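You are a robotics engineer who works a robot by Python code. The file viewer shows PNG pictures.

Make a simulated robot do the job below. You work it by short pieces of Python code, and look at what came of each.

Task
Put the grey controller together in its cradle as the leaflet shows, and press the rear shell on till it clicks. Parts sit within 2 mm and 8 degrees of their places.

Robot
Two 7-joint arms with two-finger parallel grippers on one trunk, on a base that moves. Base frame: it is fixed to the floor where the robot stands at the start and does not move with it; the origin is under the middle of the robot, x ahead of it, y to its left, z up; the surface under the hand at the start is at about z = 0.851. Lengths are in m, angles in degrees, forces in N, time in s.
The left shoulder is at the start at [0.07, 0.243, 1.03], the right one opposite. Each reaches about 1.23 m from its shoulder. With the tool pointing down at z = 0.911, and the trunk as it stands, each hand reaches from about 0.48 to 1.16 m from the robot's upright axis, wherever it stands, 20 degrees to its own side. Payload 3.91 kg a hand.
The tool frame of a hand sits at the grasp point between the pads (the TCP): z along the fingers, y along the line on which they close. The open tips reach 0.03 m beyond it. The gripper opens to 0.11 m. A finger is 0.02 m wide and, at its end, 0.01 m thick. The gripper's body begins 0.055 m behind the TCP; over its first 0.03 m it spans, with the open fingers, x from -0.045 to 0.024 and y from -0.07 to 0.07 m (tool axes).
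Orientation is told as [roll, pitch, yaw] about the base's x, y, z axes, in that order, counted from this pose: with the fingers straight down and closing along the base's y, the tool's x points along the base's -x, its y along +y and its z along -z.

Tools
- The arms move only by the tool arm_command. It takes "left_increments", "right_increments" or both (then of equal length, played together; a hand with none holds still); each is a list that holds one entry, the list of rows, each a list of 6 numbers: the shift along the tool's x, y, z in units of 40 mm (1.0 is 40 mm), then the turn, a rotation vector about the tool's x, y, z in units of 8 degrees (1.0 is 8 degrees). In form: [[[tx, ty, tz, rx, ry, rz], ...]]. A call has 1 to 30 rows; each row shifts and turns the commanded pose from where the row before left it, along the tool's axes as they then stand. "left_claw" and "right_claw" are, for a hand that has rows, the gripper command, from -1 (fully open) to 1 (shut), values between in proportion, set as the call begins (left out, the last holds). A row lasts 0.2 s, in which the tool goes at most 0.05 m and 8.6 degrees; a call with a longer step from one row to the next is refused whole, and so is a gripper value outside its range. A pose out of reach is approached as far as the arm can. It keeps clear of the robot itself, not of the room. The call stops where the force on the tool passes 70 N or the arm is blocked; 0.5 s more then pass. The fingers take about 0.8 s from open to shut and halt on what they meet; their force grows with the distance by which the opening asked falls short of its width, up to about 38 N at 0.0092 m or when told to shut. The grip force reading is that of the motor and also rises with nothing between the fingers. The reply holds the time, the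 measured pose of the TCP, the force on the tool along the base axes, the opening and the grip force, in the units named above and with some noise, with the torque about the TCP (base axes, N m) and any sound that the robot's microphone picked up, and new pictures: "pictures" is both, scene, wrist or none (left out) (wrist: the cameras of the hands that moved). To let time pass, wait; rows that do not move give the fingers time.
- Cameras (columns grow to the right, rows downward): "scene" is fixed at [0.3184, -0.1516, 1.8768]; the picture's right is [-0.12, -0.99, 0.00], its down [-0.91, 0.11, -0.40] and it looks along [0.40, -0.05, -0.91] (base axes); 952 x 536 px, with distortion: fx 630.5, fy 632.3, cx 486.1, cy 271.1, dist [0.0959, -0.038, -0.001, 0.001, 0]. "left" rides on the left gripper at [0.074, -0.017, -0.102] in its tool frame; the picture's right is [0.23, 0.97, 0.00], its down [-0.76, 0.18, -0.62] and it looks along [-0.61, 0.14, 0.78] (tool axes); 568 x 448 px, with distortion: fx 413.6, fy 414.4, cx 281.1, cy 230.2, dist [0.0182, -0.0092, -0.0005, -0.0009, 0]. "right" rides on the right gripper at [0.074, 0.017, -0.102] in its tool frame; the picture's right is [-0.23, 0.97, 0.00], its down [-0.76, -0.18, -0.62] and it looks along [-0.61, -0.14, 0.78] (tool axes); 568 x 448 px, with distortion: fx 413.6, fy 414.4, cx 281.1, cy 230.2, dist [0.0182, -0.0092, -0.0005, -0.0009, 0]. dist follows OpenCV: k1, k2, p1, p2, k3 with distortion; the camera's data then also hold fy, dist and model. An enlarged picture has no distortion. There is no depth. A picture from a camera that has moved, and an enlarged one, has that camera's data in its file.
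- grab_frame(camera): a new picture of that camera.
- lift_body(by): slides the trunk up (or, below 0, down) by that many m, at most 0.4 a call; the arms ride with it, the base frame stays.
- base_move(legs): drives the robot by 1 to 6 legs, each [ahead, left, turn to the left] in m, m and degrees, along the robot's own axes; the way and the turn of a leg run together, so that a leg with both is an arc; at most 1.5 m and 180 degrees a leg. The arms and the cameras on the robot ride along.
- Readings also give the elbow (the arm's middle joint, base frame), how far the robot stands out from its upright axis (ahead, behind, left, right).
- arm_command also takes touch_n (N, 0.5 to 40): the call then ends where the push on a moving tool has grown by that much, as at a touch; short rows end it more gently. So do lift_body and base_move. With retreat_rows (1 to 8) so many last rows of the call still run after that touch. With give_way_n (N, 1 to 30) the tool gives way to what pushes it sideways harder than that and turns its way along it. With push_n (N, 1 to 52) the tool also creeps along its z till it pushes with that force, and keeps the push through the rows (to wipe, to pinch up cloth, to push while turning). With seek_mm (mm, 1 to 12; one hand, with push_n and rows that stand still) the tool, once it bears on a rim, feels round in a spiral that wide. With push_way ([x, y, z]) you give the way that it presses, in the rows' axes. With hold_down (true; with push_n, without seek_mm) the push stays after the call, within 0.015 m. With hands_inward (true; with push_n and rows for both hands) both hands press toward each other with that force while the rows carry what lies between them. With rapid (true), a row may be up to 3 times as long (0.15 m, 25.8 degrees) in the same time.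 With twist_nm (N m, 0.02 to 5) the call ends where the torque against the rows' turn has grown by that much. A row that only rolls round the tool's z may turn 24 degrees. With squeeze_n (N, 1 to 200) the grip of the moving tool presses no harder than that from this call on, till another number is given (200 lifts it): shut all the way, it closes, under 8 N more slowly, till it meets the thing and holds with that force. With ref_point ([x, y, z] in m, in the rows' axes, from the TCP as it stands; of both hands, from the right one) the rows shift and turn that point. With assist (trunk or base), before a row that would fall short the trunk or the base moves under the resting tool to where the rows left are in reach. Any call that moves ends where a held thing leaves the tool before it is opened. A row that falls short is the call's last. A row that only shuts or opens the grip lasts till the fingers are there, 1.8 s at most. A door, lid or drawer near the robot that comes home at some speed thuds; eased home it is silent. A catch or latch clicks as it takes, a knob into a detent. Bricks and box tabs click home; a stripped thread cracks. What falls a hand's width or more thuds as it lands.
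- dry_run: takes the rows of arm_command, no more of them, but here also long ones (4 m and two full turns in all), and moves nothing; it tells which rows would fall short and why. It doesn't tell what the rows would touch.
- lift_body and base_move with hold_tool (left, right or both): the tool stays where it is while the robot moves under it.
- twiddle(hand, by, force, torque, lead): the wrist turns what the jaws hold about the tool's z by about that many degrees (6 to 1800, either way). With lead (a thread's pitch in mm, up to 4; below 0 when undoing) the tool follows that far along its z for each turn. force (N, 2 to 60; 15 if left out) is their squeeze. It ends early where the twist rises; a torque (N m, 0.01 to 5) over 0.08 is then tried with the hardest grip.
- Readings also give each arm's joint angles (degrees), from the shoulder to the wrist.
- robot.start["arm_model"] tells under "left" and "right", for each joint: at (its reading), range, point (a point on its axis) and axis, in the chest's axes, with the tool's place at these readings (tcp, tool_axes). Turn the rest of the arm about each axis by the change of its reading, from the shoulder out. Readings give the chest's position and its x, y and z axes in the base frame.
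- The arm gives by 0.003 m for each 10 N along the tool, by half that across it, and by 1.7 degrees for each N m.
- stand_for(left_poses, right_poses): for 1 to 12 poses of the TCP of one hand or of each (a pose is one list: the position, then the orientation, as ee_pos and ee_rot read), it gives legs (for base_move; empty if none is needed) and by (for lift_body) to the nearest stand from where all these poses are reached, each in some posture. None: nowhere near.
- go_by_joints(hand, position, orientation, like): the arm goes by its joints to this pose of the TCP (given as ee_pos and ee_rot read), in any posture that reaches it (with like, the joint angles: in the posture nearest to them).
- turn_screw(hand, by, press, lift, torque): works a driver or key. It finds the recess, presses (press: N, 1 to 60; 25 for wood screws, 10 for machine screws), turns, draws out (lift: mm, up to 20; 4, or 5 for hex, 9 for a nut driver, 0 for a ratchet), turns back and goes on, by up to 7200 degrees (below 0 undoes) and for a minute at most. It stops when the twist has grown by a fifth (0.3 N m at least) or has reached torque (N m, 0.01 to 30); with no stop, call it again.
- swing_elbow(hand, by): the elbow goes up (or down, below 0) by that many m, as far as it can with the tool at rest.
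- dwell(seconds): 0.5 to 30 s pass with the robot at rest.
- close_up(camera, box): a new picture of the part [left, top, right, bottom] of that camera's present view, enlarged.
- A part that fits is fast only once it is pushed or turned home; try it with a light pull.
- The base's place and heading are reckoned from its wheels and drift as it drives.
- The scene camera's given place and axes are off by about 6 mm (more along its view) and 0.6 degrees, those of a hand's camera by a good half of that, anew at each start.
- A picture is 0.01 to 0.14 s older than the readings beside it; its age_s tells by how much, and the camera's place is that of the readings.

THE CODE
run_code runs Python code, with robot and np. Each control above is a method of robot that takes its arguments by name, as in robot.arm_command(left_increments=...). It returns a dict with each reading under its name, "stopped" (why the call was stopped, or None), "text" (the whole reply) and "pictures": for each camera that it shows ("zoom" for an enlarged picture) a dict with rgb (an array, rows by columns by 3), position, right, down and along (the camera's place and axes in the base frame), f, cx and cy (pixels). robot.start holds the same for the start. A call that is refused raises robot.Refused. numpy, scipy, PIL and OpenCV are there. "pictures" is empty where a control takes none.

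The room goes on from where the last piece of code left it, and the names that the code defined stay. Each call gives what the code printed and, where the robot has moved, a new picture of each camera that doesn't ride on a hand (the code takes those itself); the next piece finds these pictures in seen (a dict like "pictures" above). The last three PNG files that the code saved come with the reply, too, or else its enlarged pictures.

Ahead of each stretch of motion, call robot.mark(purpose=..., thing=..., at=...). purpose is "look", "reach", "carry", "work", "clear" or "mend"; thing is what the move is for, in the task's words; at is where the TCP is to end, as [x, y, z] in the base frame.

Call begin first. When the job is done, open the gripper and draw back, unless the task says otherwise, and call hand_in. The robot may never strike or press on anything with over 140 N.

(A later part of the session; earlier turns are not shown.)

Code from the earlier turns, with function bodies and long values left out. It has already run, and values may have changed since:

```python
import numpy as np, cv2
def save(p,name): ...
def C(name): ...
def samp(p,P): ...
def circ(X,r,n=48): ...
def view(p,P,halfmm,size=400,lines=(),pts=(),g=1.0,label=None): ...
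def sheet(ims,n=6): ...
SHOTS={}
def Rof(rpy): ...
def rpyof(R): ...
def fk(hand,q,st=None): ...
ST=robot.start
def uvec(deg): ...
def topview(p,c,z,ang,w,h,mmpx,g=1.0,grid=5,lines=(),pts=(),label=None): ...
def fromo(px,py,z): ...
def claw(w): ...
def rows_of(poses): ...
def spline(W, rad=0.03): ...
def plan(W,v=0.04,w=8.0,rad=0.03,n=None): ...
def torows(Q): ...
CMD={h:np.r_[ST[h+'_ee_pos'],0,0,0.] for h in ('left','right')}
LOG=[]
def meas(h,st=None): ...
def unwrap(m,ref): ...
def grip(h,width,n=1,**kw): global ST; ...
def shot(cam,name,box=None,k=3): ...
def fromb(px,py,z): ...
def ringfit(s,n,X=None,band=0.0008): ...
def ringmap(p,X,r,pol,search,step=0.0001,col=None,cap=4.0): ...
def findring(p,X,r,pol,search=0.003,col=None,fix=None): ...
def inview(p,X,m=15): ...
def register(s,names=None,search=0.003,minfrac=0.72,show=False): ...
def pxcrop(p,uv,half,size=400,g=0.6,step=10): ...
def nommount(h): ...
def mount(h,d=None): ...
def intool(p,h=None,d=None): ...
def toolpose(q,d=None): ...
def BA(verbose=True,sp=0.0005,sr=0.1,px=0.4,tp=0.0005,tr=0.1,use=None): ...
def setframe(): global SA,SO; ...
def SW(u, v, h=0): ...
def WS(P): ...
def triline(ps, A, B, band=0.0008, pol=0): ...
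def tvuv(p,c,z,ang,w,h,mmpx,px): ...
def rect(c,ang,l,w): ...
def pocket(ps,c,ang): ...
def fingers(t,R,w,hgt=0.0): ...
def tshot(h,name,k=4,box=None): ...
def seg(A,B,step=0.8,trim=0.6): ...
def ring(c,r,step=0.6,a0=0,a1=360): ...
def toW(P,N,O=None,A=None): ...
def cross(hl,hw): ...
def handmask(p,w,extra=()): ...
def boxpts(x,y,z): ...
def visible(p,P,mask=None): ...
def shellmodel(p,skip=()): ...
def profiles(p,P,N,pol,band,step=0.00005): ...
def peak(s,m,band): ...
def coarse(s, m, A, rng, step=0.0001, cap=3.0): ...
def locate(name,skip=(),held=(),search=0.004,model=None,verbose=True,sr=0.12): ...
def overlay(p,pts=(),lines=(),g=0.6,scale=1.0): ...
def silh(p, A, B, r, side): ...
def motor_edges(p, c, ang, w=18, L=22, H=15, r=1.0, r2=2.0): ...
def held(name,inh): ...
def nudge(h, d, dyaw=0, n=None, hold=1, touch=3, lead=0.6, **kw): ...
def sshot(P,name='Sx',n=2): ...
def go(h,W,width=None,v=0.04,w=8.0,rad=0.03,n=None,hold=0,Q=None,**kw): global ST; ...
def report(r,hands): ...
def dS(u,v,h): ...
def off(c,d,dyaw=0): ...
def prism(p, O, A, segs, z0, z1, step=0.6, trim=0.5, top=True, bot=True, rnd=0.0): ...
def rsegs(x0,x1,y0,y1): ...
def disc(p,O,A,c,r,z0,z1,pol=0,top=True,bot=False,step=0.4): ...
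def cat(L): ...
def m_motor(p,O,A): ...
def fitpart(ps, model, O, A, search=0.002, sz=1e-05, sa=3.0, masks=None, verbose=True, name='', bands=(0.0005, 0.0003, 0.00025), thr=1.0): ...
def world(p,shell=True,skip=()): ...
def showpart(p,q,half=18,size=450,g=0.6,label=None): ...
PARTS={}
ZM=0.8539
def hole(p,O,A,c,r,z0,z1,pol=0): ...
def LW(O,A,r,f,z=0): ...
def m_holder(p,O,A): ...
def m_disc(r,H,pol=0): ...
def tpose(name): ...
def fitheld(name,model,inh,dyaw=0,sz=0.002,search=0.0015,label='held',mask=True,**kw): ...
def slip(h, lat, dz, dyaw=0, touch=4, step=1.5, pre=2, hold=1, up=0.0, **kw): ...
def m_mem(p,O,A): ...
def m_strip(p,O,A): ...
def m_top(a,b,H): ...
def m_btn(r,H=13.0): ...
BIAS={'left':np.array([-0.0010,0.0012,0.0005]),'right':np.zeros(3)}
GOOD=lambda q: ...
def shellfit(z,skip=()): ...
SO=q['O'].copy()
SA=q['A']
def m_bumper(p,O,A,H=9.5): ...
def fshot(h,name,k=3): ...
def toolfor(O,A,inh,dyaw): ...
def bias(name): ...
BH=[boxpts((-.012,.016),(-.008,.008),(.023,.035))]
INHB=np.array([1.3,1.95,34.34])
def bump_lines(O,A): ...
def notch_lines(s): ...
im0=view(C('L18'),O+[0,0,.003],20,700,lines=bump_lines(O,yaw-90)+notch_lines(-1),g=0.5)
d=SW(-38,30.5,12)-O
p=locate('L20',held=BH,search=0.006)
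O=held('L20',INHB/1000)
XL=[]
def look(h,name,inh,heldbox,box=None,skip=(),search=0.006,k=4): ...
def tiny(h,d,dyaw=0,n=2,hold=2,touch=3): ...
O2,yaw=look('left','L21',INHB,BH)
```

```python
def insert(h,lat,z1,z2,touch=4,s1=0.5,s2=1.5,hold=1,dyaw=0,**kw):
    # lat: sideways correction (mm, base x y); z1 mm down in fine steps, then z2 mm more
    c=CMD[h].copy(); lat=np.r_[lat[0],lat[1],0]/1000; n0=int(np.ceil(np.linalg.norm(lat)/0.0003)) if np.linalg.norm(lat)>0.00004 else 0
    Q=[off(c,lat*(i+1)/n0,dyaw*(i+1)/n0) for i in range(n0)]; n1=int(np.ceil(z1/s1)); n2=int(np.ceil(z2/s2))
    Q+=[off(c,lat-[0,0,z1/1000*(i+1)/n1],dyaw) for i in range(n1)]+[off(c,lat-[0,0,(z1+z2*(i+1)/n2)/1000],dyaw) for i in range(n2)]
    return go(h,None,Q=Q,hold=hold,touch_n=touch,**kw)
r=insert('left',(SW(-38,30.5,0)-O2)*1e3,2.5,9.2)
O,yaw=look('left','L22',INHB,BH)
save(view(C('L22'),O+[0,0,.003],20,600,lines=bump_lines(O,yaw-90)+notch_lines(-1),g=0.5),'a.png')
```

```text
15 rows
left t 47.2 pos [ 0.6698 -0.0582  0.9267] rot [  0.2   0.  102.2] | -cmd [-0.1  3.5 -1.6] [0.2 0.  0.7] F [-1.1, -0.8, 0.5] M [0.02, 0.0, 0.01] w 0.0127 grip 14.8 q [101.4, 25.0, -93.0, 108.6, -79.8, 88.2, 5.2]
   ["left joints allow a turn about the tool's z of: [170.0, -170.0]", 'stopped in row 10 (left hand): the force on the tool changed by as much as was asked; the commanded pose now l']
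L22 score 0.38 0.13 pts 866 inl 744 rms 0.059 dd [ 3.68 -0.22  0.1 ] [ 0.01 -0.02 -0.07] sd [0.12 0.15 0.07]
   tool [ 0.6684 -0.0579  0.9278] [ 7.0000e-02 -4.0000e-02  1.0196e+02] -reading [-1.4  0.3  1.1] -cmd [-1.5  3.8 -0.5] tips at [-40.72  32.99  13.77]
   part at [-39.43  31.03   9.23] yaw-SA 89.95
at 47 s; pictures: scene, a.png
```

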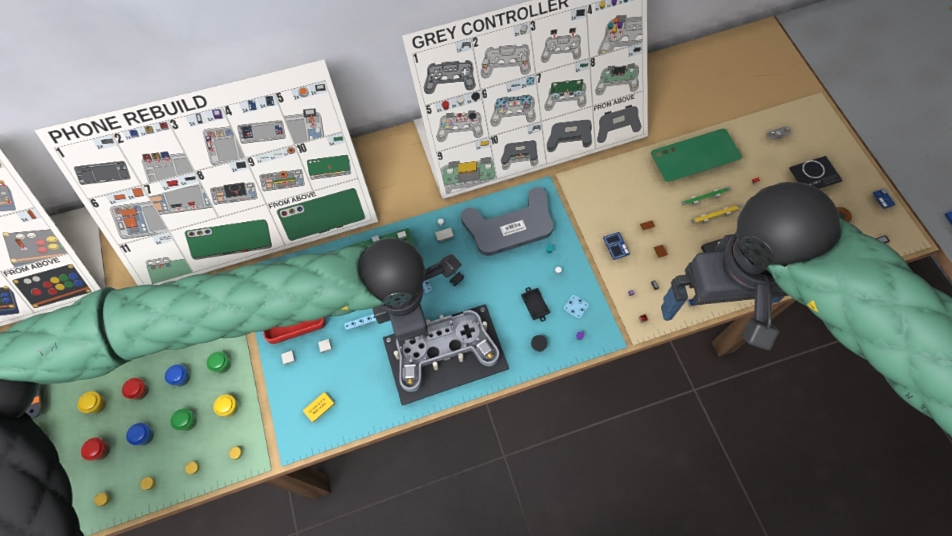

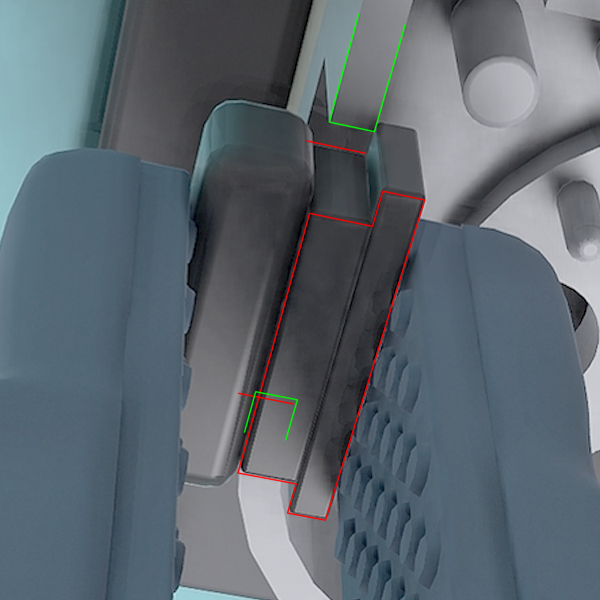

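```python
d=(SW(-38,30.5,0)-O)*1e3; print(d)
c=CMD['left'].copy()
Q=[off(c,[0,0,0.0003]),off(c,[0,0,0.0006])]+[off(c,[d[0]/1000*(i+1)/7,d[1]/1000*(i+1)/7,0.0006]) for i in range(7)]
r=go('left',None,Q=Q,hold=1,touch_n=4)
O2,yaw=look('left','L23',INHB,BH); print((O2-O)*1e3)
save(view(C('L23'),O2+[0,0,.003],20,600,lines=bump_lines(O2,yaw-90)+notch_lines(-1),g=0.5),'a.png')
```

```text
[-0.22305781 -1.50883342 -9.23303191]
10 rows
left t 49.4 pos [ 0.6692 -0.0592  0.9285] rot [  0.2   0.  102.2] | -cmd [-0.4  4.  -0.4] [0.2 0.  0.7] F [-0.7, -0.4, 0.0] M [-0.01, 0.01, -0.03] w 0.0127 grip 14.8 q [101.5, 24.8, -92.9, 108.6, -79.7, 88.3, 5.3]
   ["left joints allow a turn about the tool's z of: [170.0, -170.0]"]
L23 score 0.39 0.13 pts 891 inl 771 rms 0.061 dd [ 3.5   0.84 -0.03] [-0.09 -0.08 -0.04] sd [0.13 0.14 0.07]
   tool [ 0.6676 -0.0603  0.9289] [ 1.0000e-01 -7.0000e-02  1.0196e+02] -reading [-1.6 -1.1  0.4] -cmd [-2.1  2.9 -0. ] tips at [-38.53  31.67  14.87]
   part at [-37.24  29.71  10.34] yaw-SA 89.95
[-0.83330203 -2.41518485  1.10287017]
at 49 s; pictures: scene, a.png
```

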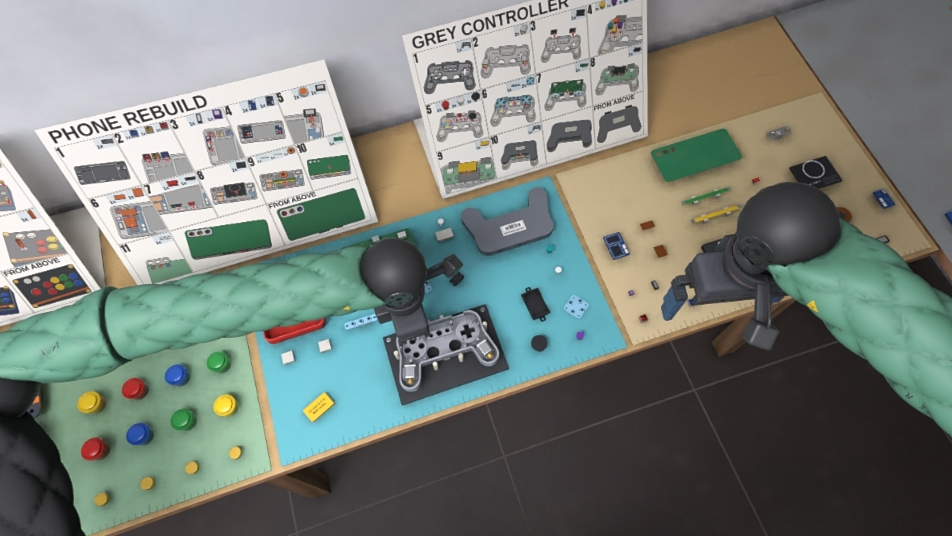

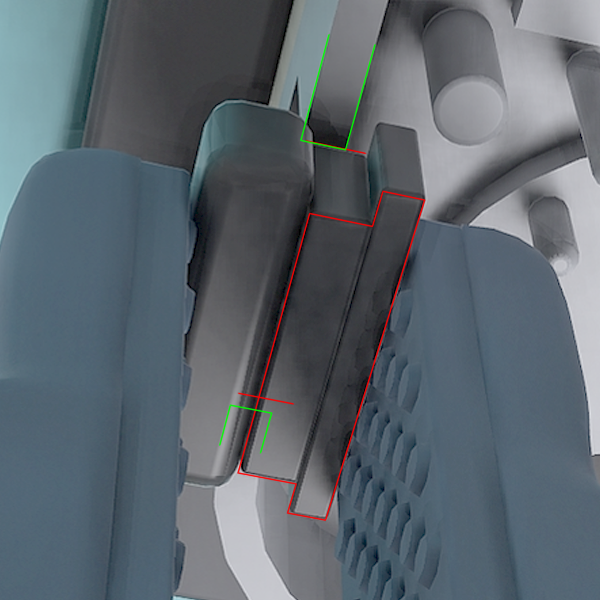

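```python
cnt=[23]
def nm(h):
    cnt[0]+=1; return ('L' if h=='left' else 'R')+str(cnt[0])
O=O2
for i in range(4):
    d=(SW(-38,30.5,0)-O)[:2]*1e3; L=np.linalg.norm(d)
    if L<0.15: break
    d=d*min(1,0.4/L)
    r=tiny('left',(d[0],d[1],0),n=1,hold=1)
    O2,yaw=look('left',nm('left'),INHB,BH); print('>>> cmd',d.round(2),'got',((O2-O)*1e3).round(2)); O=O2
save(view(C('L%d'%cnt[0]),O2+[0,0,.003],20,600,lines=bump_lines(O2,yaw-90)+notch_lines(-1),g=0.5),'a.png')
```

```text
2 rows
left t 50.0 pos [ 0.6686 -0.0591  0.9263] rot [  0.2   0.  102.2] | -cmd [-1.3  3.8 -2.6] [0.2 0.  0.7] F [0.3, -0.7, 0.3] M [-0.01, 0.01, -0.02] w 0.0127 grip 15.1 q [101.4, 24.9, -92.9, 108.6, -79.8, 88.3, 5.3]
   ["left joints allow a turn about the tool's z of: [170.0, -170.0]"]
L24 score 0.43 0.13 pts 890 inl 759 rms 0.058 dd [3.07 0.19 0.64] [ 0.   -0.02 -0.05] sd [0.12 0.14 0.07]
   tool [ 0.6679 -0.059   0.9285] [ 9.0000e-02 -6.0000e-02  1.0197e+02] -reading [-0.7  0.1  2.2] -cmd [-2.   3.9 -0.5] tips at [-39.81  32.31  14.43]
   part at [-38.52  30.35   9.89] yaw-SA 89.96
>>> cmd [0.22 0.33] got [ 0.36  1.38 -0.45]
2 rows
left t 50.6 pos [ 0.6695 -0.0588  0.9277] rot [  0.2   0.  102.2] | -cmd [-0.5  4.4 -1.2] [0.2 0.  0.7] F [-0.6, 0.7, 0.1] M [0.0, 0.05, -0.04] w 0.0127 grip 14.8 q [101.5, 24.8, -92.9, 108.5, -79.8, 88.3, 5.3]
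   ["left joints allow a turn about the tool's z of: [170.0, -170.0]"]
L25 score 0.33 0.13 pts 882 inl 750 rms 0.058 dd [4.46 0.57 0.22] [-0.06  0.02 -0.1 ] sd [0.12 0.14 0.07]
   tool [ 0.6678 -0.06    0.929 ] [ 9.0000e-02 -9.0000e-02  1.0196e+02] -reading [-1.7 -1.2  1.3] -cmd [-2.2  3.2  0. ] tips at [-38.79  32.01  14.94]
   part at [-37.5   30.05  10.4 ] yaw-SA 89.95
>>> cmd [ 0.19 -0.35] got [-0.08 -1.06  0.51]
2 rows
left t 51.2 pos [ 0.6697 -0.0586  0.9273] rot [  0.2   0.  102.2] | -cmd [-0.5  4.3 -1.6] [0.2 0.  0.7] F [-0.3, 0.0, -0.3] M [0.02, 0.0, 0.03] w 0.0127 grip 15.1 q [101.4, 24.8, -92.9, 108.5, -79.8, 88.3, 5.3]
   ["left joints allow a turn about the tool's z of: [170.0, -170.0]"]
L26 score 0.33 0.13 pts 873 inl 729 rms 0.057 dd [4.47 0.6  0.27] [-0.04  0.02 -0.1 ] sd [0.12 0.14 0.07]
   tool [ 0.668  -0.0598  0.9285] [ 8.0000e-02 -7.0000e-02  1.0196e+02] -reading [-1.7 -1.2  1.2] -cmd [-2.2  3.  -0.4] tips at [-38.93  32.24  14.49]
   part at [-37.63  30.28   9.95] yaw-SA 89.95
>>> cmd [0.2  0.35] got [ 0.19  0.18 -0.45]
2 rows
left t 52.0 pos [ 0.6691 -0.0573  0.9274] rot [  0.2   0.  102.2] | -cmd [-1.3  5.2 -1.5] [0.2 0.  0.7] F [-0.7, -0.5, -0.2] M [0.03, -0.04, 0.03] w 0.0127 grip 14.5 q [101.4, 25.0, -92.9, 108.6, -79.8, 88.3, 5.2]
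   ["left joints allow a turn about the tool's z of: [170.0, -170.0]"]
L27 score 0.41 0.13 pts 869 inl 742 rms 0.057 dd [2.93 1.14 0.3 ] [ 0.02 -0.08 -0.11] sd [0.12 0.14 0.07]
   tool [ 0.6685 -0.0583  0.9285] [ 9.0000e-02 -8.0000e-02  1.0196e+02] -reading [-0.6 -1.   1.1] -cmd [-1.9  4.2 -0.4] tips at [-40.36  33.03  14.51]
   part at [-39.07  31.07   9.97] yaw-SA 89.95
>>> cmd [0.13 0.38] got [0.48 1.57 0.02]
at 52 s; pictures: scene, a.png
```

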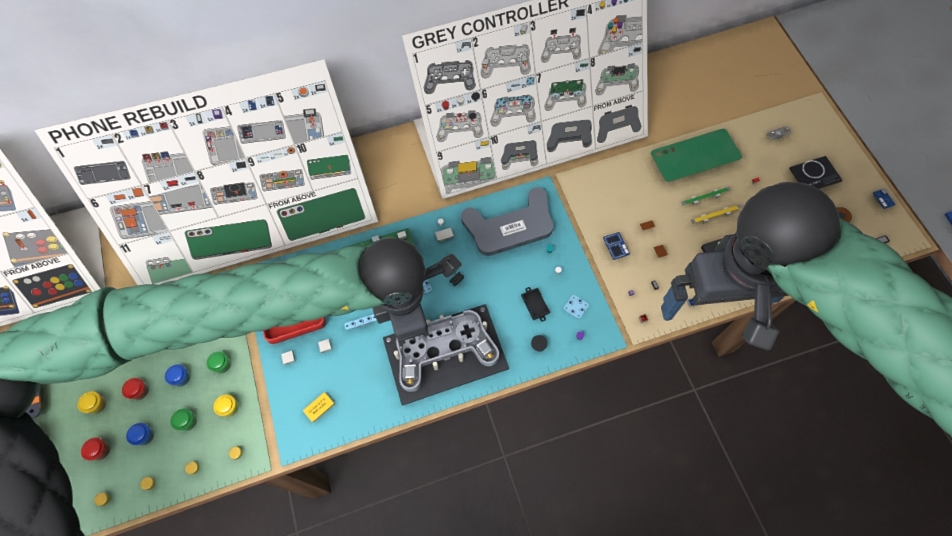

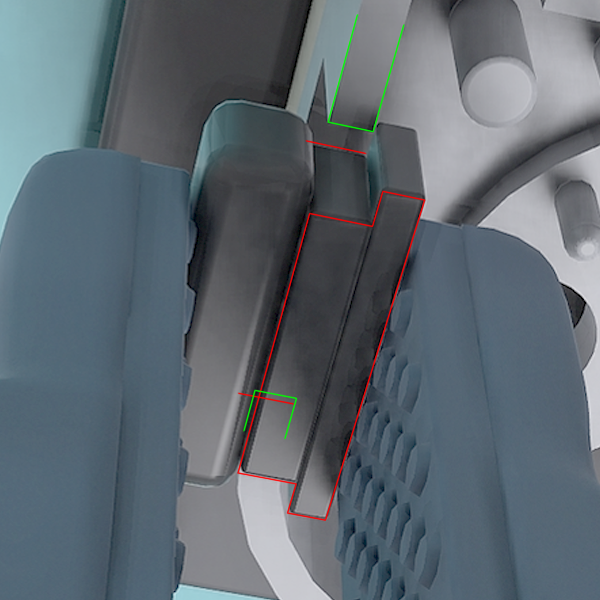

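```python
def matmodel(q): return world(q,False,skip=('holder','bumpA','bumpB'))
for s_ in ['L18','L19','L20','L21','L22','L23','L24','L25','L26','L27']:
    t,R,yaw=tpose(s_); p=C(s_); sh=SHOTS[s_]
    f=fitpart(p,PARTS['orange']['model'],PARTS['orange']['O'],0,search=0.002,sa=0.01,verbose=False)
    st=sh['st']; fkp=fk('left',st['left_joint angles'],st)[0]
    print(s_,'cmd',((sh['cmd'][:3]-[0.67,-0.06,0.93])*1e3).round(2),'true',((t-[0.67,-0.06,0.93])*1e3).round(2),np.round(rpyof(R),2),'orange off',((f['O']-PARTS['orange']['O'])*1e3).round(2)[:2],st['left_joint angles'],st['chest position'],st['chest axes'][2],st['left_elbow'],st['trunk travel left (down, up)'])
save(np.zeros((10,10,3),np.uint8),'a.png')
```

```text
L18 cmd [-1.63 -2.13  8.18] true [-3.11  1.02  8.32] [ 1.0000e-02 -8.0000e-02  1.0233e+02] orange off [0.32 0.33] [102.1, 25.0, -92.6, 108.6, -79.1, 88.6, 5.7] [0.0071, -0.0023, 1.0303] [0.008, -0.0032, 1.0] [0.5653, 0.437, 1.1364] [-0.474, 0.466]
L19 cmd [-0.42 -2.6   0.43] true [-2.12 -0.54 -0.25] [  0.12  -0.12 101.85] orange off [0.26 0.26] [101.6, 24.8, -93.0, 108.5, -79.6, 88.2, 5.3] [0.0072, -0.0023, 1.0302] [0.008, -0.0032, 1.0] [0.5655, 0.4339, 1.1298] [-0.474, 0.466]
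L20 cmd [-0.42 -2.6   0.43] true [-2.11 -0.43 -0.21] [  0.12  -0.13 101.84] orange off [0.28 0.26] [101.6, 24.8, -93.0, 108.6, -79.6, 88.3, 5.3] [0.0071, -0.0022, 1.0303] [0.008, -0.0031, 1.0] [0.5655, 0.4339, 1.1298] [-0.474, 0.466]
L21 cmd [-0.12 -2.25  0.43] true [-1.81 -0.01 -0.17] [ 1.1000e-01 -8.0000e-02  1.0187e+02] orange off [0.25 0.26] [101.6, 24.8, -93.0, 108.5, -79.6, 88.3, 5.3] [0.0072, -0.0022, 1.0303] [0.008, -0.0031, 1.0] [0.5659, 0.4377, 1.1316] [-0.474, 0.466]
L22 cmd [-0.14 -1.69 -1.67] true [-1.64  2.08 -2.2 ] [ 7.0000e-02 -4.0000e-02  1.0196e+02] orange off [-0.1   0.55] [101.4, 25.0, -93.0, 108.6, -79.8, 88.2, 5.2] [0.007, -0.0022, 1.0302] [0.0079, -0.0031, 1.0] [0.5676, 0.4403, 1.1269] [-0.476, 0.464]
L23 cmd [-0.37 -3.19 -1.07] true [-2.45 -0.34 -1.1 ] [ 1.0000e-01 -7.0000e-02  1.0196e+02] orange off [-0.13  0.5 ] [101.5, 24.8, -92.9, 108.6, -79.7, 88.3, 5.3] [0.0071, -0.0022, 1.0303] [0.008, -0.0031, 1.0] [0.5703, 0.4357, 1.1292] [-0.476, 0.464]
L24 cmd [-0.14 -2.86 -1.07] true [-2.1   1.04 -1.54] [ 9.0000e-02 -6.0000e-02  1.0197e+02] orange off [-0.11  0.53] [101.4, 24.9, -92.9, 108.6, -79.8, 88.3, 5.3] [0.0071, -0.0022, 1.0303] [0.008, -0.0031, 1.0] [0.5653, 0.4396, 1.1297] [-0.476, 0.464]
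L25 cmd [ 0.04 -3.22 -1.07] true [-2.18 -0.04 -1.03] [ 9.0000e-02 -9.0000e-02  1.0196e+02] orange off [-0.12  0.53] [101.5, 24.8, -92.9, 108.5, -79.8, 88.3, 5.3] [0.0071, -0.0022, 1.0303] [0.008, -0.0031, 1.0] [0.5694, 0.4356, 1.1295] [-0.476, 0.464]
L26 cmd [ 0.24 -2.87 -1.07] true [-1.99  0.16 -1.48] [ 8.0000e-02 -7.0000e-02  1.0196e+02] orange off [-0.11  0.53] [101.4, 24.8, -92.9, 108.5, -79.8, 88.3, 5.3] [0.0072, -0.0022, 1.0303] [0.008, -0.0031, 1.0] [0.5645, 0.4388, 1.1311] [-0.476, 0.464]
L27 cmd [ 0.37 -2.49 -1.07] true [-1.5   1.72 -1.47] [ 9.0000e-02 -8.0000e-02  1.0196e+02] orange off [-0.11  0.53] [101.4, 25.0, -92.9, 108.6, -79.8, 88.3, 5.2] [0.0071, -0.0022, 1.0303] [0.008, -0.0031, 1.0] [0.5674, 0.4379, 1.1317] [-0.476, 0.464]
at 52 s; pictures: a.png
```

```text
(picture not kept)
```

```python
def slidein(h,lat,z0,z1,z2,touch=7,n0=None,n1=5,s2=1.5,hold=1,**kw):
    # z0 mm straight down (to a light touch), lat mm sideways (base x y) while z1 mm down, then z2 mm down
    c=CMD[h].copy(); lat=np.r_[lat[0],lat[1],0]/1000; n0=n0 or max(1,int(np.ceil(z0/1.0))); n2=int(np.ceil(z2/s2)); D=np.array([0,0,-0.001])
    Q=[off(c,D*z0*(i+1)/n0) for i in range(n0)]+[off(c,D*z0+(lat+D*z1)*(i+1)/n1) for i in range(n1)]+[off(c,D*(z0+z1)+lat+D*z2*(i+1)/n2) for i in range(n2)]
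    return go(h,None,Q=Q,hold=hold,touch_n=touch,**kw)
d=(SW(-38,30.5,0)-O)*1e3; print(d)
r=slidein('left',d,1.1,0.8,8.3)
O,yaw=look('left',nm('left'),INHB,BH)
save(view(C('L%d'%cnt[0]),O+[0,0,.003],20,600,lines=bump_lines(O,yaw-90)+notch_lines(-1),g=0.5),'a.png')
```

```text
[-0.34041191 -1.16245373 -9.96802383]
14 rows
left t 54.4 pos [ 0.6694 -0.0603  0.9275] rot [  0.2   0.  102.2] | -cmd [-0.6  3.4  0.5] [0.2 0.  0.7] F [1.3, -0.9, 1.3] M [-0.01, -0.04, 0.01] w 0.0127 grip 14.5 q [101.3, 24.7, -92.9, 108.4, -79.9, 88.3, 5.3]
   ["left joints allow a turn about the tool's z of: [170.0, -170.0]", 'stopped in row 9 (left hand): the force on the tool changed by as much as was asked; the commanded pose now li']
L28 score 0.42 0.13 pts 851 inl 714 rms 0.058 dd [ 2.96  0.75 -0.1 ] [-0.03 -0.03 -0.1 ] sd [0.13 0.14 0.08]
   tool [ 0.6686 -0.0613  0.9279] [ 7.0000e-02 -4.0000e-02  1.0196e+02] -reading [-0.8 -1.   0.4] -cmd [-1.4  2.4  0.8] tips at [-37.4   32.57  13.82]
   part at [-36.1   30.62   9.29] yaw-SA 89.95
at 54 s; pictures: scene, a.png
```

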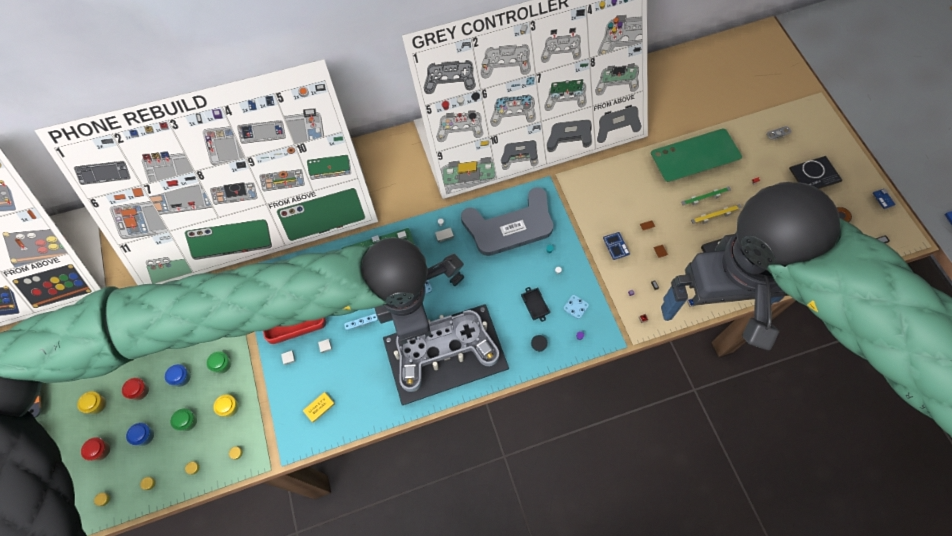

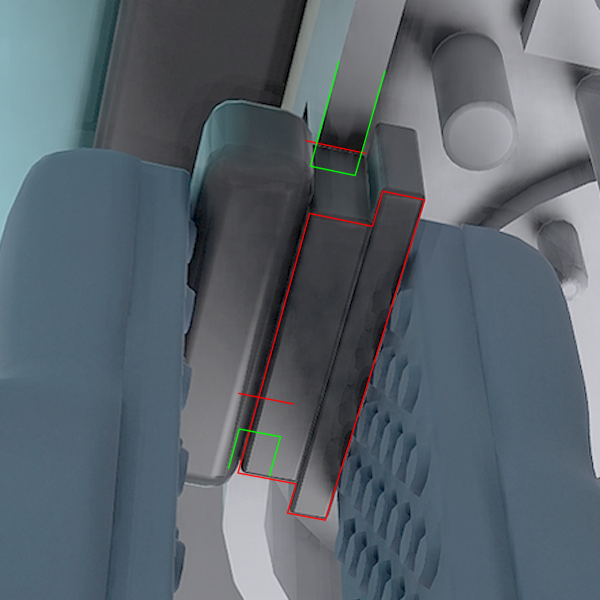

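```python
d=(SW(-38,30.5,0)-O)*1e3; print(d)
c=CMD['left'].copy(); lat=np.array([d[0]-0.3,d[1]-1.2,0])/1000
Q=[off(c,[0,0,0.0004]),off(c,lat/2+[0,0,0.0008]),off(c,lat+[0,0,0.0008])]
r=go('left',None,Q=Q,hold=2)
O2,yaw=look('left',nm('left'),INHB,BH); print('>>> cmd',lat*1e3,'got',((O2-O)*1e3).round(2)); O=O2
save(view(C('L%d'%cnt[0]),O+[0,0,.003],20,600,lines=bump_lines(O,yaw-90)+notch_lines(-1),g=0.5),'a.png')
```

```text
[-0.50832486  1.82961338 -9.28599869]
5 rows
left t 55.4 pos [ 0.67   -0.0602  0.927 ] rot [  0.2   0.  102.2] | -cmd [ 0.8  2.8 -0.8] [0.2 0.  0.7] F [0.5, -0.1, -0.6] M [0.01, -0.03, -0.01] w 0.0127 grip 15.1 q [101.4, 24.8, -92.8, 108.6, -79.8, 88.4, 5.4]
   ["left joints allow a turn about the tool's z of: [170.0, -170.0]"]
L29 score 0.44 0.13 pts 879 inl 753 rms 0.059 dd [ 3.04 -0.38  0.39] [-0.09 -0.04 -0.08] sd [0.12 0.14 0.07]
   tool [ 0.6676 -0.0604  0.9288] [ 8.0000e-02 -7.0000e-02  1.0197e+02] -reading [-2.4 -0.2  1.8] -cmd [-1.6  2.7  1. ] tips at [-38.51  31.72  14.78]
   part at [-37.22  29.76  10.24] yaw-SA 89.96
>>> cmd [-0.80832486  0.62961338  0.        ] got [-1.07  0.91  0.96]
at 55 s; pictures: scene, a.png
```

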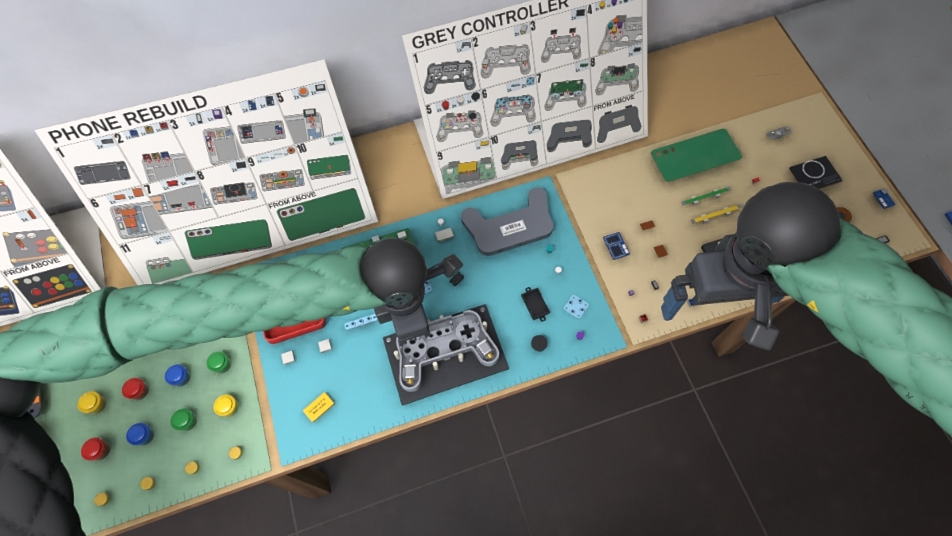

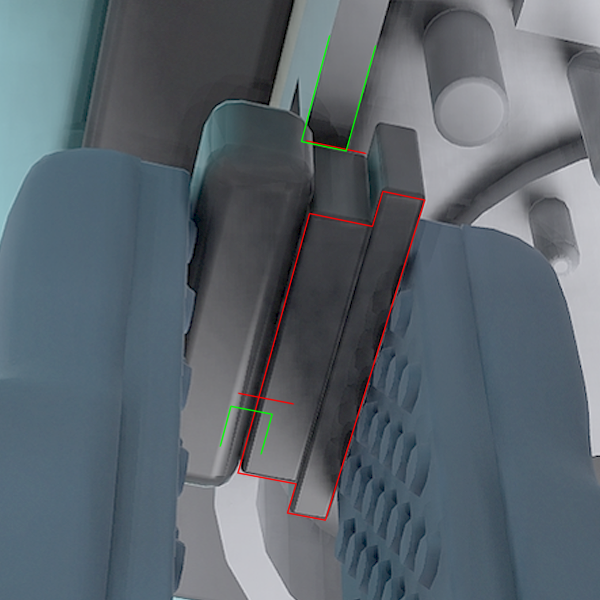

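```python
def seek(h,mm=2.0,push=4,n=2,**kw):
    global ST
    m0=meas(h); r=robot.arm_command(**{h+'_increments':[[[0.]*6]*n]},push_n=push,seek_mm=mm,**kw); ST=r
    CMD[h][:3]+=meas(h)[:3]-m0[:3]; LOG.append((h,CMD[h].copy(),r)); report(r,[h]); print([l for l in r['text'].split('\n') if not l.startswith(('left_','right_','time','trunk','robot x','stands','chest'))]); return r
robot.mark(purpose='work',thing='first shoulder button into the left notch',at=[0.668,-0.0595,0.9185])
r=seek('left',2.0,4,squeeze_n=30,left_claw=1.0)
O,yaw=look('left',nm('left'),INHB,BH)
save(view(C('L%d'%cnt[0]),O+[0,0,.003],20,600,lines=bump_lines(O,yaw-90)+notch_lines(-1),g=0.5),'a.png')
```

```text
left t 60.0 pos [ 0.6694 -0.0587  0.9159] rot [ 3.000e-01 -1.000e-01  1.021e+02] | -cmd [ 0.8  2.8 -0.8] [ 0.3 -0.1  0.6] F [-1.1, -0.8, 1.4] M [-0.02, 0.0, -0.03] w 0.0124 grip 38.3 q [100.6, 24.8, -93.2, 108.5, -80.6, 88.0, 5.1]
   ["left joints allow a turn about the tool's z of: [170.0, -170.0]", 'the left tool went since the first touch: [0.0014, 0.0007, -0.0102]', 'stopped in row 2 (left hand): it sank and bears again, or is held from two sides; the commanded pose is now th']
["left joints allow a turn about the tool's z of: [170.0, -170.0]", 'the left tool went since the first touch: [0.0014, 0.0007, -0.0102]', 'stopped in row 2 (left hand): it sank and bears again, or is held from two sides; the commanded pose is now the measured one']
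L30 score 0.26 0.12 pts 769 inl 637 rms 0.057 dd [3.41 1.12 0.7 ] [ 0.03  0.38 -0.51] sd [0.12 0.15 0.08]
   tool [ 0.6684 -0.0591  0.9178] [  0.19  -0.22 102.5 ] -reading [-1.  -0.4  1.9] -cmd [-0.2  2.4  1.1] tips at [-39.67  32.71   3.81]
   part at [-38.37  30.76  -0.73] yaw-SA 90.49
at 60 s; pictures: scene, a.png
```

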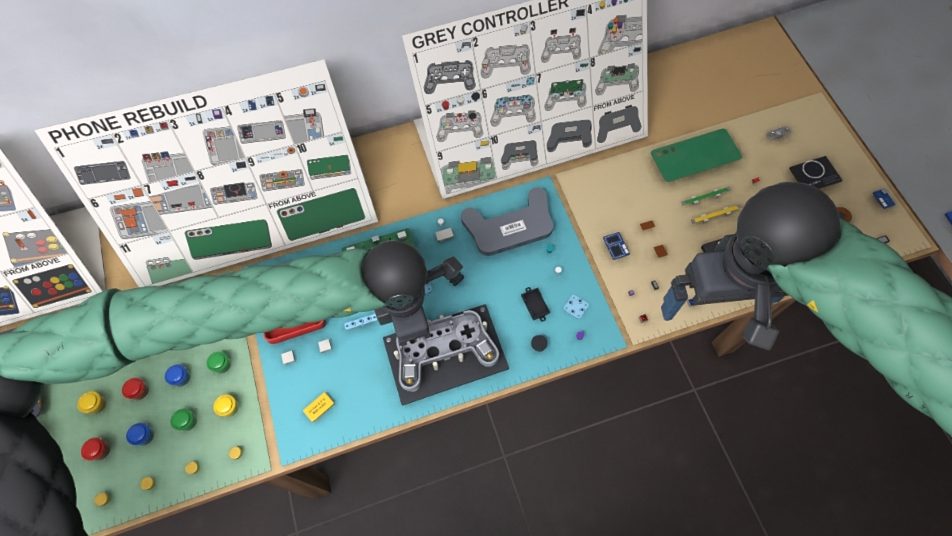

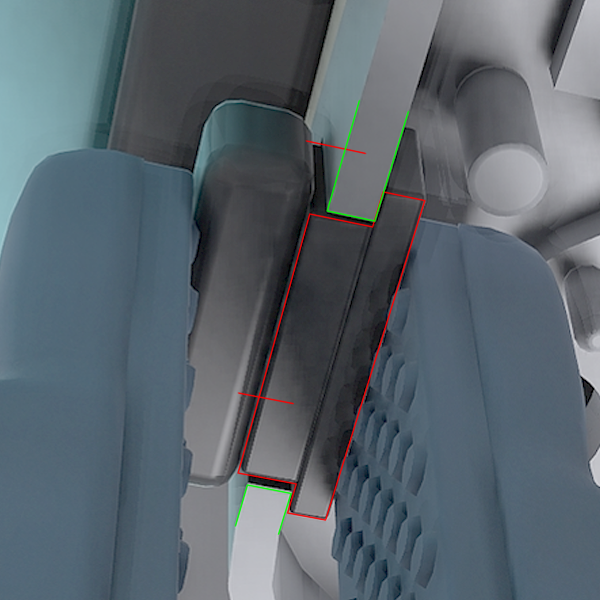

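```python
robot.mark(purpose='clear',thing='first shoulder button',at=[0.668,-0.059,0.955])
r=grip('left',0.0162)
q=PARTS['bumpB']; gB=LW(q['O'],q['A'],1.5,2.1); yawB=q['A']+90
BIAS['left']=np.array([-0.0008,0.0028,0.0005]); tg=gB-BIAS['left']; c=CMD['left']
robot.mark(purpose='reach',thing='second shoulder button',at=[float(gB[0]),float(gB[1]),0.888])
def rise(h,dz=0.012,steps=(0.25,0.6,1.0)):
    return [off(CMD[h],[0,0,dz*s]) for s in steps]
def travel(h,W,dz=0.014,hold=1,v=0.035,w=8.3,rad=0.025,**kw):
    Q0=rise(h,dz); Q=Q0+list(plan([Q0[-1]]+W,v,w,rad)[1:])
    if len(Q)+hold>30: hold=max(0,30-len(Q))
    return go(h,None,Q=Q,hold=hold,**kw)
r=travel('left',[off(c,[0.004,-0.004,0.04],-15),[tg[0]-0.012,tg[1]+0.01,0.945,0,0,yawB+25],[tg[0],tg[1],0.912,0,0,yawB]])
m=fshot('left',nm('left')); GOOD=lambda q:world(q,False,skip=('holder',)); p=locate(m['name'],model=GOOD,search=0.006)
save(overlay(p,[m['E']],scale=0.7),'a.png')
q2=fitpart(p,m_bumper,q['O'],q['A'],masks=[handmask(m,r['left_width'])],search=0.001,name='now')
def upshell(skip=()):
    global SO,SA
    z=sshot(SW(0,-10)); q=shellfit(z,skip); print('shell moved',WS(q['O']).round(2),round(q['A']-SA,2))
    if q['frac']>0.35: SO=q['O'].copy(); SA=q['A']
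    return z
z=upshell(); save(topview(z,SW(0,-10),SO[2]+0.009,SA,180,110,0.15,grid=0,g=0.7,lines=bump_lines(SW(-38,30.5,-0.73),SA)[:1]),'b.png')
```

```text
left t 60.7 pos [ 0.6703 -0.0571  0.9147] rot [  0.4  -0.2 102. ] | -cmd [ 1.7  4.4 -2. ] [ 0.4 -0.2  0.5] F [0.2, 0.0, 0.6] M [0.02, -0.03, 0.03] w 0.0167 grip 0.0 q [100.6, 24.8, -93.2, 108.5, -80.6, 88.0, 5.1]
   ["left joints allow a turn about the tool's z of: [170.0, -170.0]"]
25 rows
left t 65.9 pos [ 0.7631 -0.1386  0.9108] rot [ -0.3   0.1 -50.1] | -cmd [ 2.5  3.5 -1.2] [-0.3  0.1  0.3] F [-0.1, -0.3, -0.3] M [-0.02, 0.01, 0.01] w 0.0167 grip 0.0 q [93.9, 14.3, -86.7, 90.6, -86.2, 93.8, -153.7]
   ["left joints allow a turn about the tool's z of: [10.0, -330.0]"]
L31 score 0.67 0.18 pts 749 inl 677 rms 0.043 dd [-1.64 -0.57 -0.03] [-0.12 -0.01 -0.01] sd [0.11 0.11 0.04]
   tool [ 0.7618 -0.1398  0.9122] [-4.000e-01  3.000e-02 -5.021e+01] -reading [-1.3 -1.2  1.4] -cmd [1.2 2.4 0.2] tips at [ 58.88 107.21  -1.87]
now O [ 0.76236 -0.13917  0.8539 ] A -140.37 inl 299 / 328 rms 0.029 sd [0.01 0.01 0.01 0.07]
shell O [ 0.64504 -0.10476  0.88423] A 11.27 inl 2183 / 2311 rms 0.038 sd [0.01 0.   0.01 0.01]
shell moved [0.26 0.47 0.  ] -0.74
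at 66 s; pictures: scene, a.png, b.png
```

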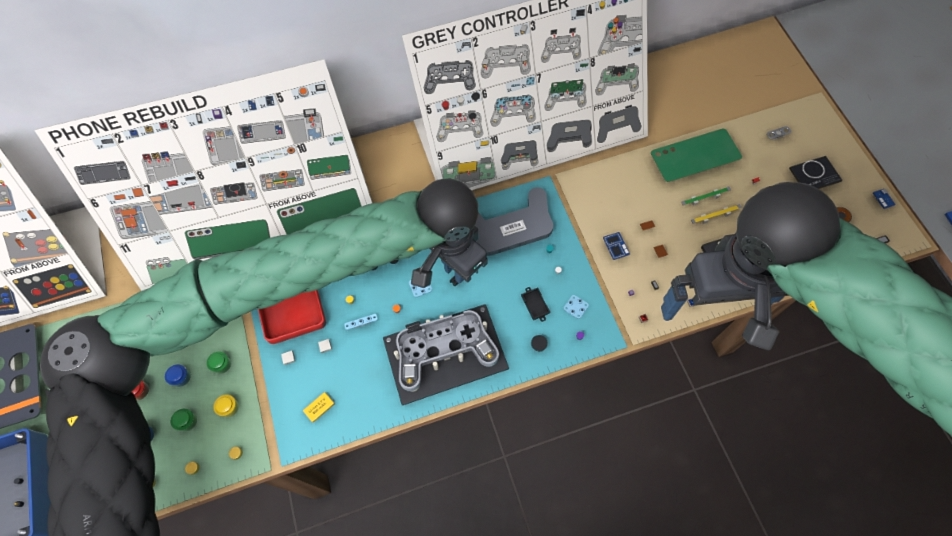

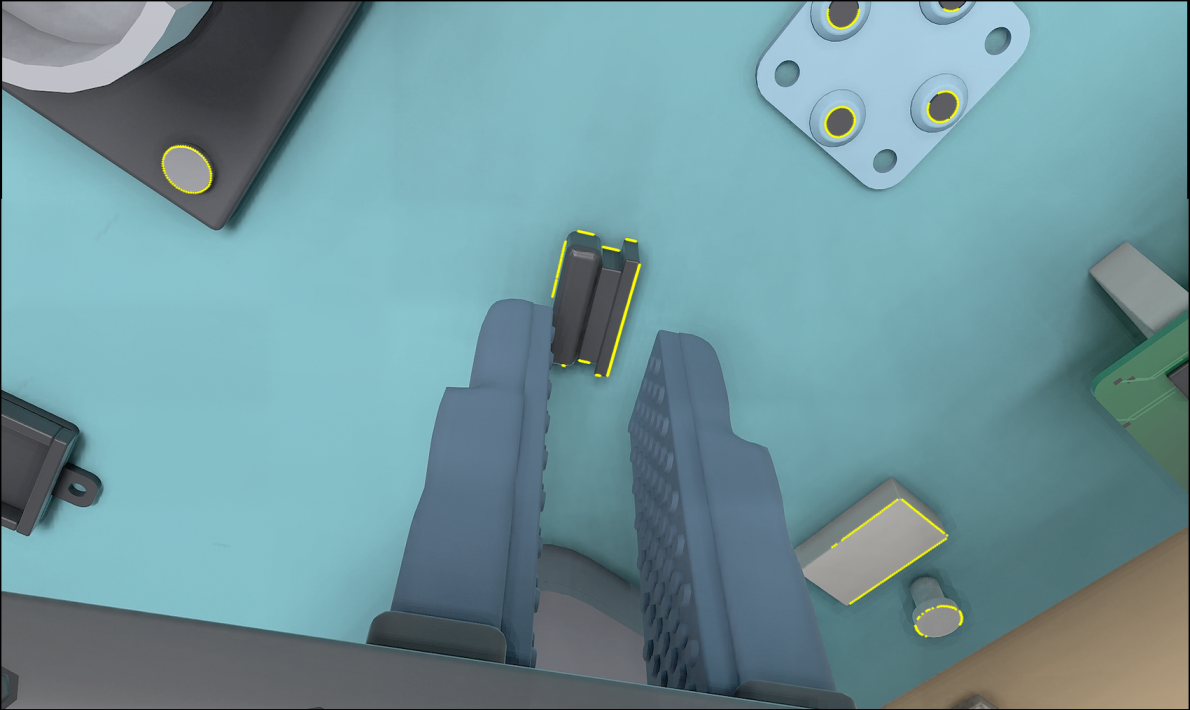

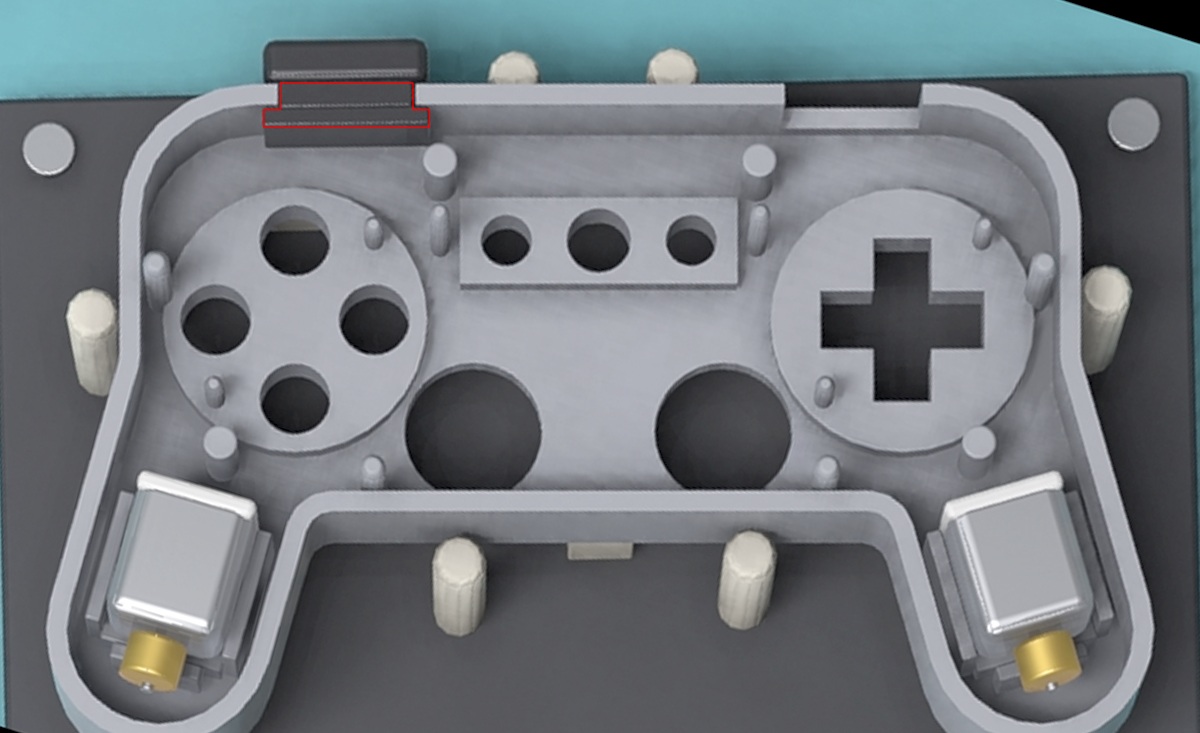

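```python
t,R,yaw=tpose('L31'); tg=LW(q2['O'],q2['A'],1.5,2.1); tg[2]=ZM+0.004+0.0298
r=nudge('left',tg-t,q2['A']+90-yaw,touch=4,n=6,width=0.022)
m=fshot('left',nm('left')); p=locate(m['name'],model=GOOD,search=0.005)
t,R,yaw=tpose(m['name']); q3=fitpart(p,m_bumper,q2['O'],q2['A'],masks=[handmask(m,r['left_width'])],search=0.001,name='now'); rel=R.T@(q3['O']-t)*1e3; print(rel,yaw-q3['A'])
assert q3['frac']>0.5 and abs(rel[1]-2)<2.2 and abs(rel[0]+1.5)<1.6
r=grip('left',0.0,squeeze_n=25)
m=fshot('left',nm('left')); PARTS.pop('bumpB'); p=locate(m['name'],model=GOOD,search=0.005)
t,R,yaw=tpose(m['name']); dep=(t[2]-ZM)*1e3
q=fitheld(m['name'],m_bumper,(rel[0],2.0,dep),-90,sz=1e-5); INHB=np.array([q['inh'][0],1.95,dep])
T=toolfor(SW(38,30.5,15),SA,INHB,-90); T[:3]-=bias(m['name']); c=CMD['left']
robot.mark(purpose='carry',thing='second shoulder button to the right notch',at=[float(T[0]),float(T[1]),0.918])
r=go('left',[off(c,[0,0,0.05],12),off(T,[0.015,0,0.03],-45),off(T,[0,0,0.016],-6),T],w=8.0,v=0.03,hold=1)
BH=[boxpts((-.016,.016),(-.008,.008),(.023,.035))]
O,yaw=look('left',nm('left'),INHB,BH); q=fitheld('L%d'%cnt[0],m_bumper,INHB,-90,sz=1e-5)
save(view(C('L%d'%cnt[0]),O+[0,0,.003],25,700,lines=bump_lines(O,yaw-90)+notch_lines(1),g=0.5),'a.png')
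```

```text
7 rows
left t 67.7 pos [ 0.763  -0.139   0.8877] rot [ -0.3   0.2 -50.1] | -cmd [4.4 2.7 0.2] [-0.3  0.2  0.4] F [-0.3, -0.2, 0.0] M [0.02, 0.0, 0.03] w 0.0224 grip 0.1 q [92.6, 14.5, -87.6, 91.0, -87.5, 92.7, -153.5]
   ["left joints allow a turn about the tool's z of: [10.0, -330.0]"]
L32 score 0.65 0.19 pts 798 inl 664 rms 0.049 dd [-1.3  -1.07  0.17] [-0.16 -0.13  0.02] sd [0.09 0.08 0.03]
   tool [ 0.7609 -0.1388  0.8883] [ -0.39   0.09 -50.2 ] -reading [-2.1  0.2  0.6] -cmd [2.3 2.9 0.8] tips at [ 56.11 106.71 -25.71]
now O [ 0.76238 -0.13919  0.8539 ] A -140.31 inl 300 / 374 rms 0.045 sd [0.01 0.01 0.01 0.07]
[-1.30533197  1.18745465 34.40917708] 90.11155531629566
left t 68.7 pos [ 0.7633 -0.1392  0.8881] rot [ -0.2   0.2 -50.1] | -cmd [4.7 2.5 0.6] [-0.2  0.2  0.4] F [-0.2, -0.3, -0.3] M [0.03, 0.0, -0.01] w 0.0124 grip 19.8 q [92.7, 14.5, -87.7, 91.0, -87.6, 92.8, -153.5]
   ["left joints allow a turn about the tool's z of: [10.0, -330.0]"]
L33 score 0.49 0.13 pts 470 inl 422 rms 0.05 dd [-2.45 -0.66 -1.29] [-0.17 -0.05 -0.06] sd [0.15 0.1  0.03]
   tool [ 0.7612 -0.139   0.8887] [ -0.14   0.07 -50.21] -reading [-2.1  0.2  0.6] -cmd [2.6 2.8 1.2] tips at [ 56.24 107.11 -25.32]
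held O [ 0.76378 -0.13924  0.85389] A -139.16 inl 100 / 124 rms 0.026 sd [0.04 0.04 0.01 0.22]
   in hand [-1.94  1.91 34.81] -88.95  shell [ 57.03 109.7  -30.33] -150.43
23 rows
left t 73.6 pos [ 0.6854 -0.1379  0.9315] rot [  0.3   0.  101.7] | -cmd [ 3.3  2.4 -1.4] [0.3 0.  0.4] F [0.1, 1.1, -0.1] M [0.01, -0.01, -0.03] w 0.0124 grip 19.9 q [101.2, 16.4, -92.3, 100.8, -79.4, 88.6, 5.8]
   ["left joints allow a turn about the tool's z of: [170.0, -170.0]"]
L34 score 0.54 0.16 pts 585 inl 435 rms 0.062 dd [ 2.31  0.82 -0.66] [ 0.02 -0.13  0.1 ] sd [0.21 0.2  0.14]
   tool [ 0.6846 -0.1384  0.9339] [  0.15  -0.   101.59] -reading [-0.8 -0.5  2.4] -cmd [2.5 1.9 1. ] tips at [40.74 32.13 19.88]
   part at [38.81 30.16 14.88] yaw-SA 90.32
held O [ 0.68224 -0.13691  0.89911] A 11.94 inl 120 / 126 rms 0.031 sd [0.06 0.02 0.01 0.28]
   in hand [-1.95  1.91 34.81] -89.64  shell [38.8  30.2  14.88] 0.67
at 74 s; pictures: scene, a.png
```

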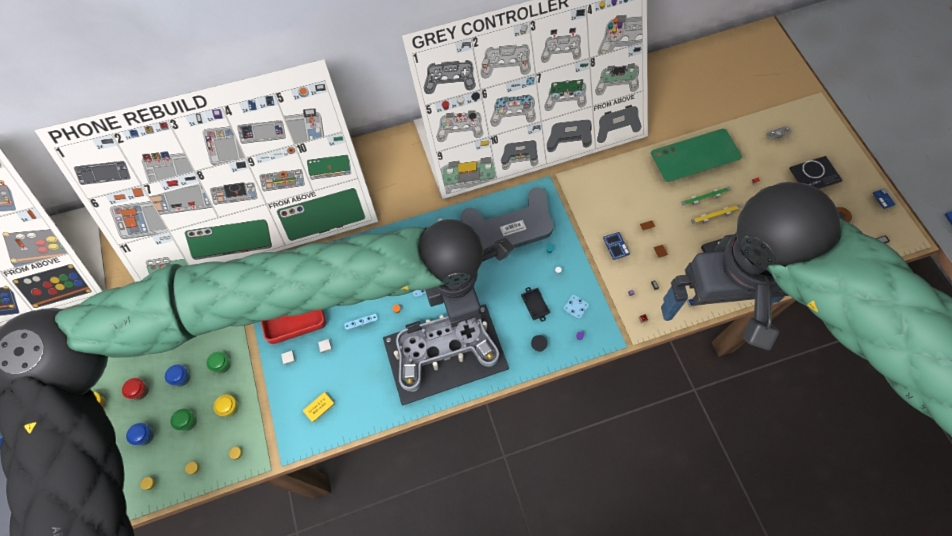

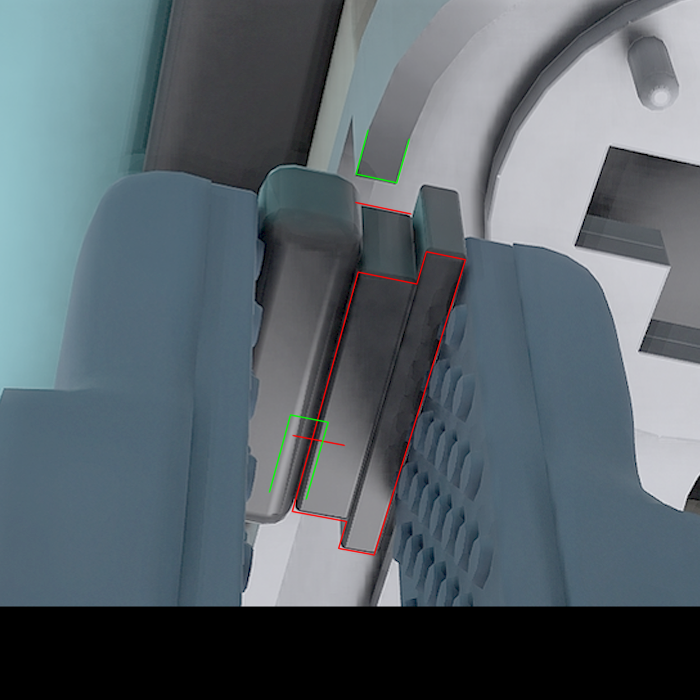

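```python
d=SW(38,30.5,10.2)-O
r=nudge('left',d,SA+90-yaw-0.2,n=3,lead=0.6,hold=0)
O,yaw=look('left',nm('left'),INHB,BH)
robot.mark(purpose='work',thing='second shoulder button into the right notch',at=[0.6846,-0.1376,0.918])
r=seek('left',2.0,4,squeeze_n=30,left_claw=1.0)
O,yaw=look('left',nm('left'),INHB,BH)
save(view(C('L%d'%cnt[0]),O+[0,0,.003],25,700,lines=bump_lines(O,yaw-90)+notch_lines(1),g=0.5),'a.png')
```

```text
3 rows
left t 74.7 pos [ 0.6851 -0.1371  0.9265] rot [  0.3   0.  101.2] | -cmd [ 2.9  2.4 -1.7] [0.3 0.  0.4] F [0.2, -0.1, -0.5] M [0.0, 0.0, 0.0] w 0.0124 grip 19.9 q [100.9, 16.4, -92.5, 100.9, -79.7, 88.4, 5.3]
   ["left joints allow a turn about the tool's z of: [170.0, -170.0]"]
L35 score 0.48 0.16 pts 544 inl 385 rms 0.058 dd [ 3.18  0.71 -0.57] [-0.   -0.1  -0.06] sd [0.21 0.23 0.15]
   tool [ 0.6843 -0.1377  0.9288] [ 2.5000e-01 -9.0000e-02  1.0109e+02] -reading [-0.8 -0.6  2.3] -cmd [2.  1.8 0.6] tips at [39.92 31.92 14.8 ]
   part at [37.97 29.96  9.8 ] yaw-SA 89.81
left t 80.6 pos [ 0.6866 -0.135   0.9173] rot [  0.3   0.3 100.7] | -cmd [ 2.9  2.4 -1.7] [ 0.3  0.3 -0.1] F [-0.7, -0.9, -0.5] M [-0.03, -0.01, -0.01] w 0.0123 grip 38.2 q [100.1, 16.8, -92.6, 101.3, -80.6, 87.8, 4.8]
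   ["left joints allow a turn about the tool's z of: [170.0, -170.0]", 'the left tool went since the first touch: [0.0016, 0.0024, 0.0003]', 'stopped in row 2 (left hand): it sank and bears again, or is held from two sides; the commanded pose is now th']
["left joints allow a turn about the tool's z of: [170.0, -170.0]", 'the left tool went since the first touch: [0.0016, 0.0024, 0.0003]', 'stopped in row 2 (left hand): it sank and bears again, or is held from two sides; the commanded pose is now the measured one']
L36 score 0.33 0.16 pts 463 inl 168 rms 0.062 dd [3.29 1.53 0.56] [ 0.05 -0.17  0.56] sd [0.24 0.27 0.18]
   tool [ 0.6844 -0.1357  0.9176] [  0.54   0.54 100.14] -reading [-2.2 -0.7  0.3] -cmd [ 0.6  1.7 -1.3] tips at [38.34 32.25  3.62]
   part at [36.41 30.29 -1.38] yaw-SA 88.87
at 81 s; pictures: scene, a.png
```

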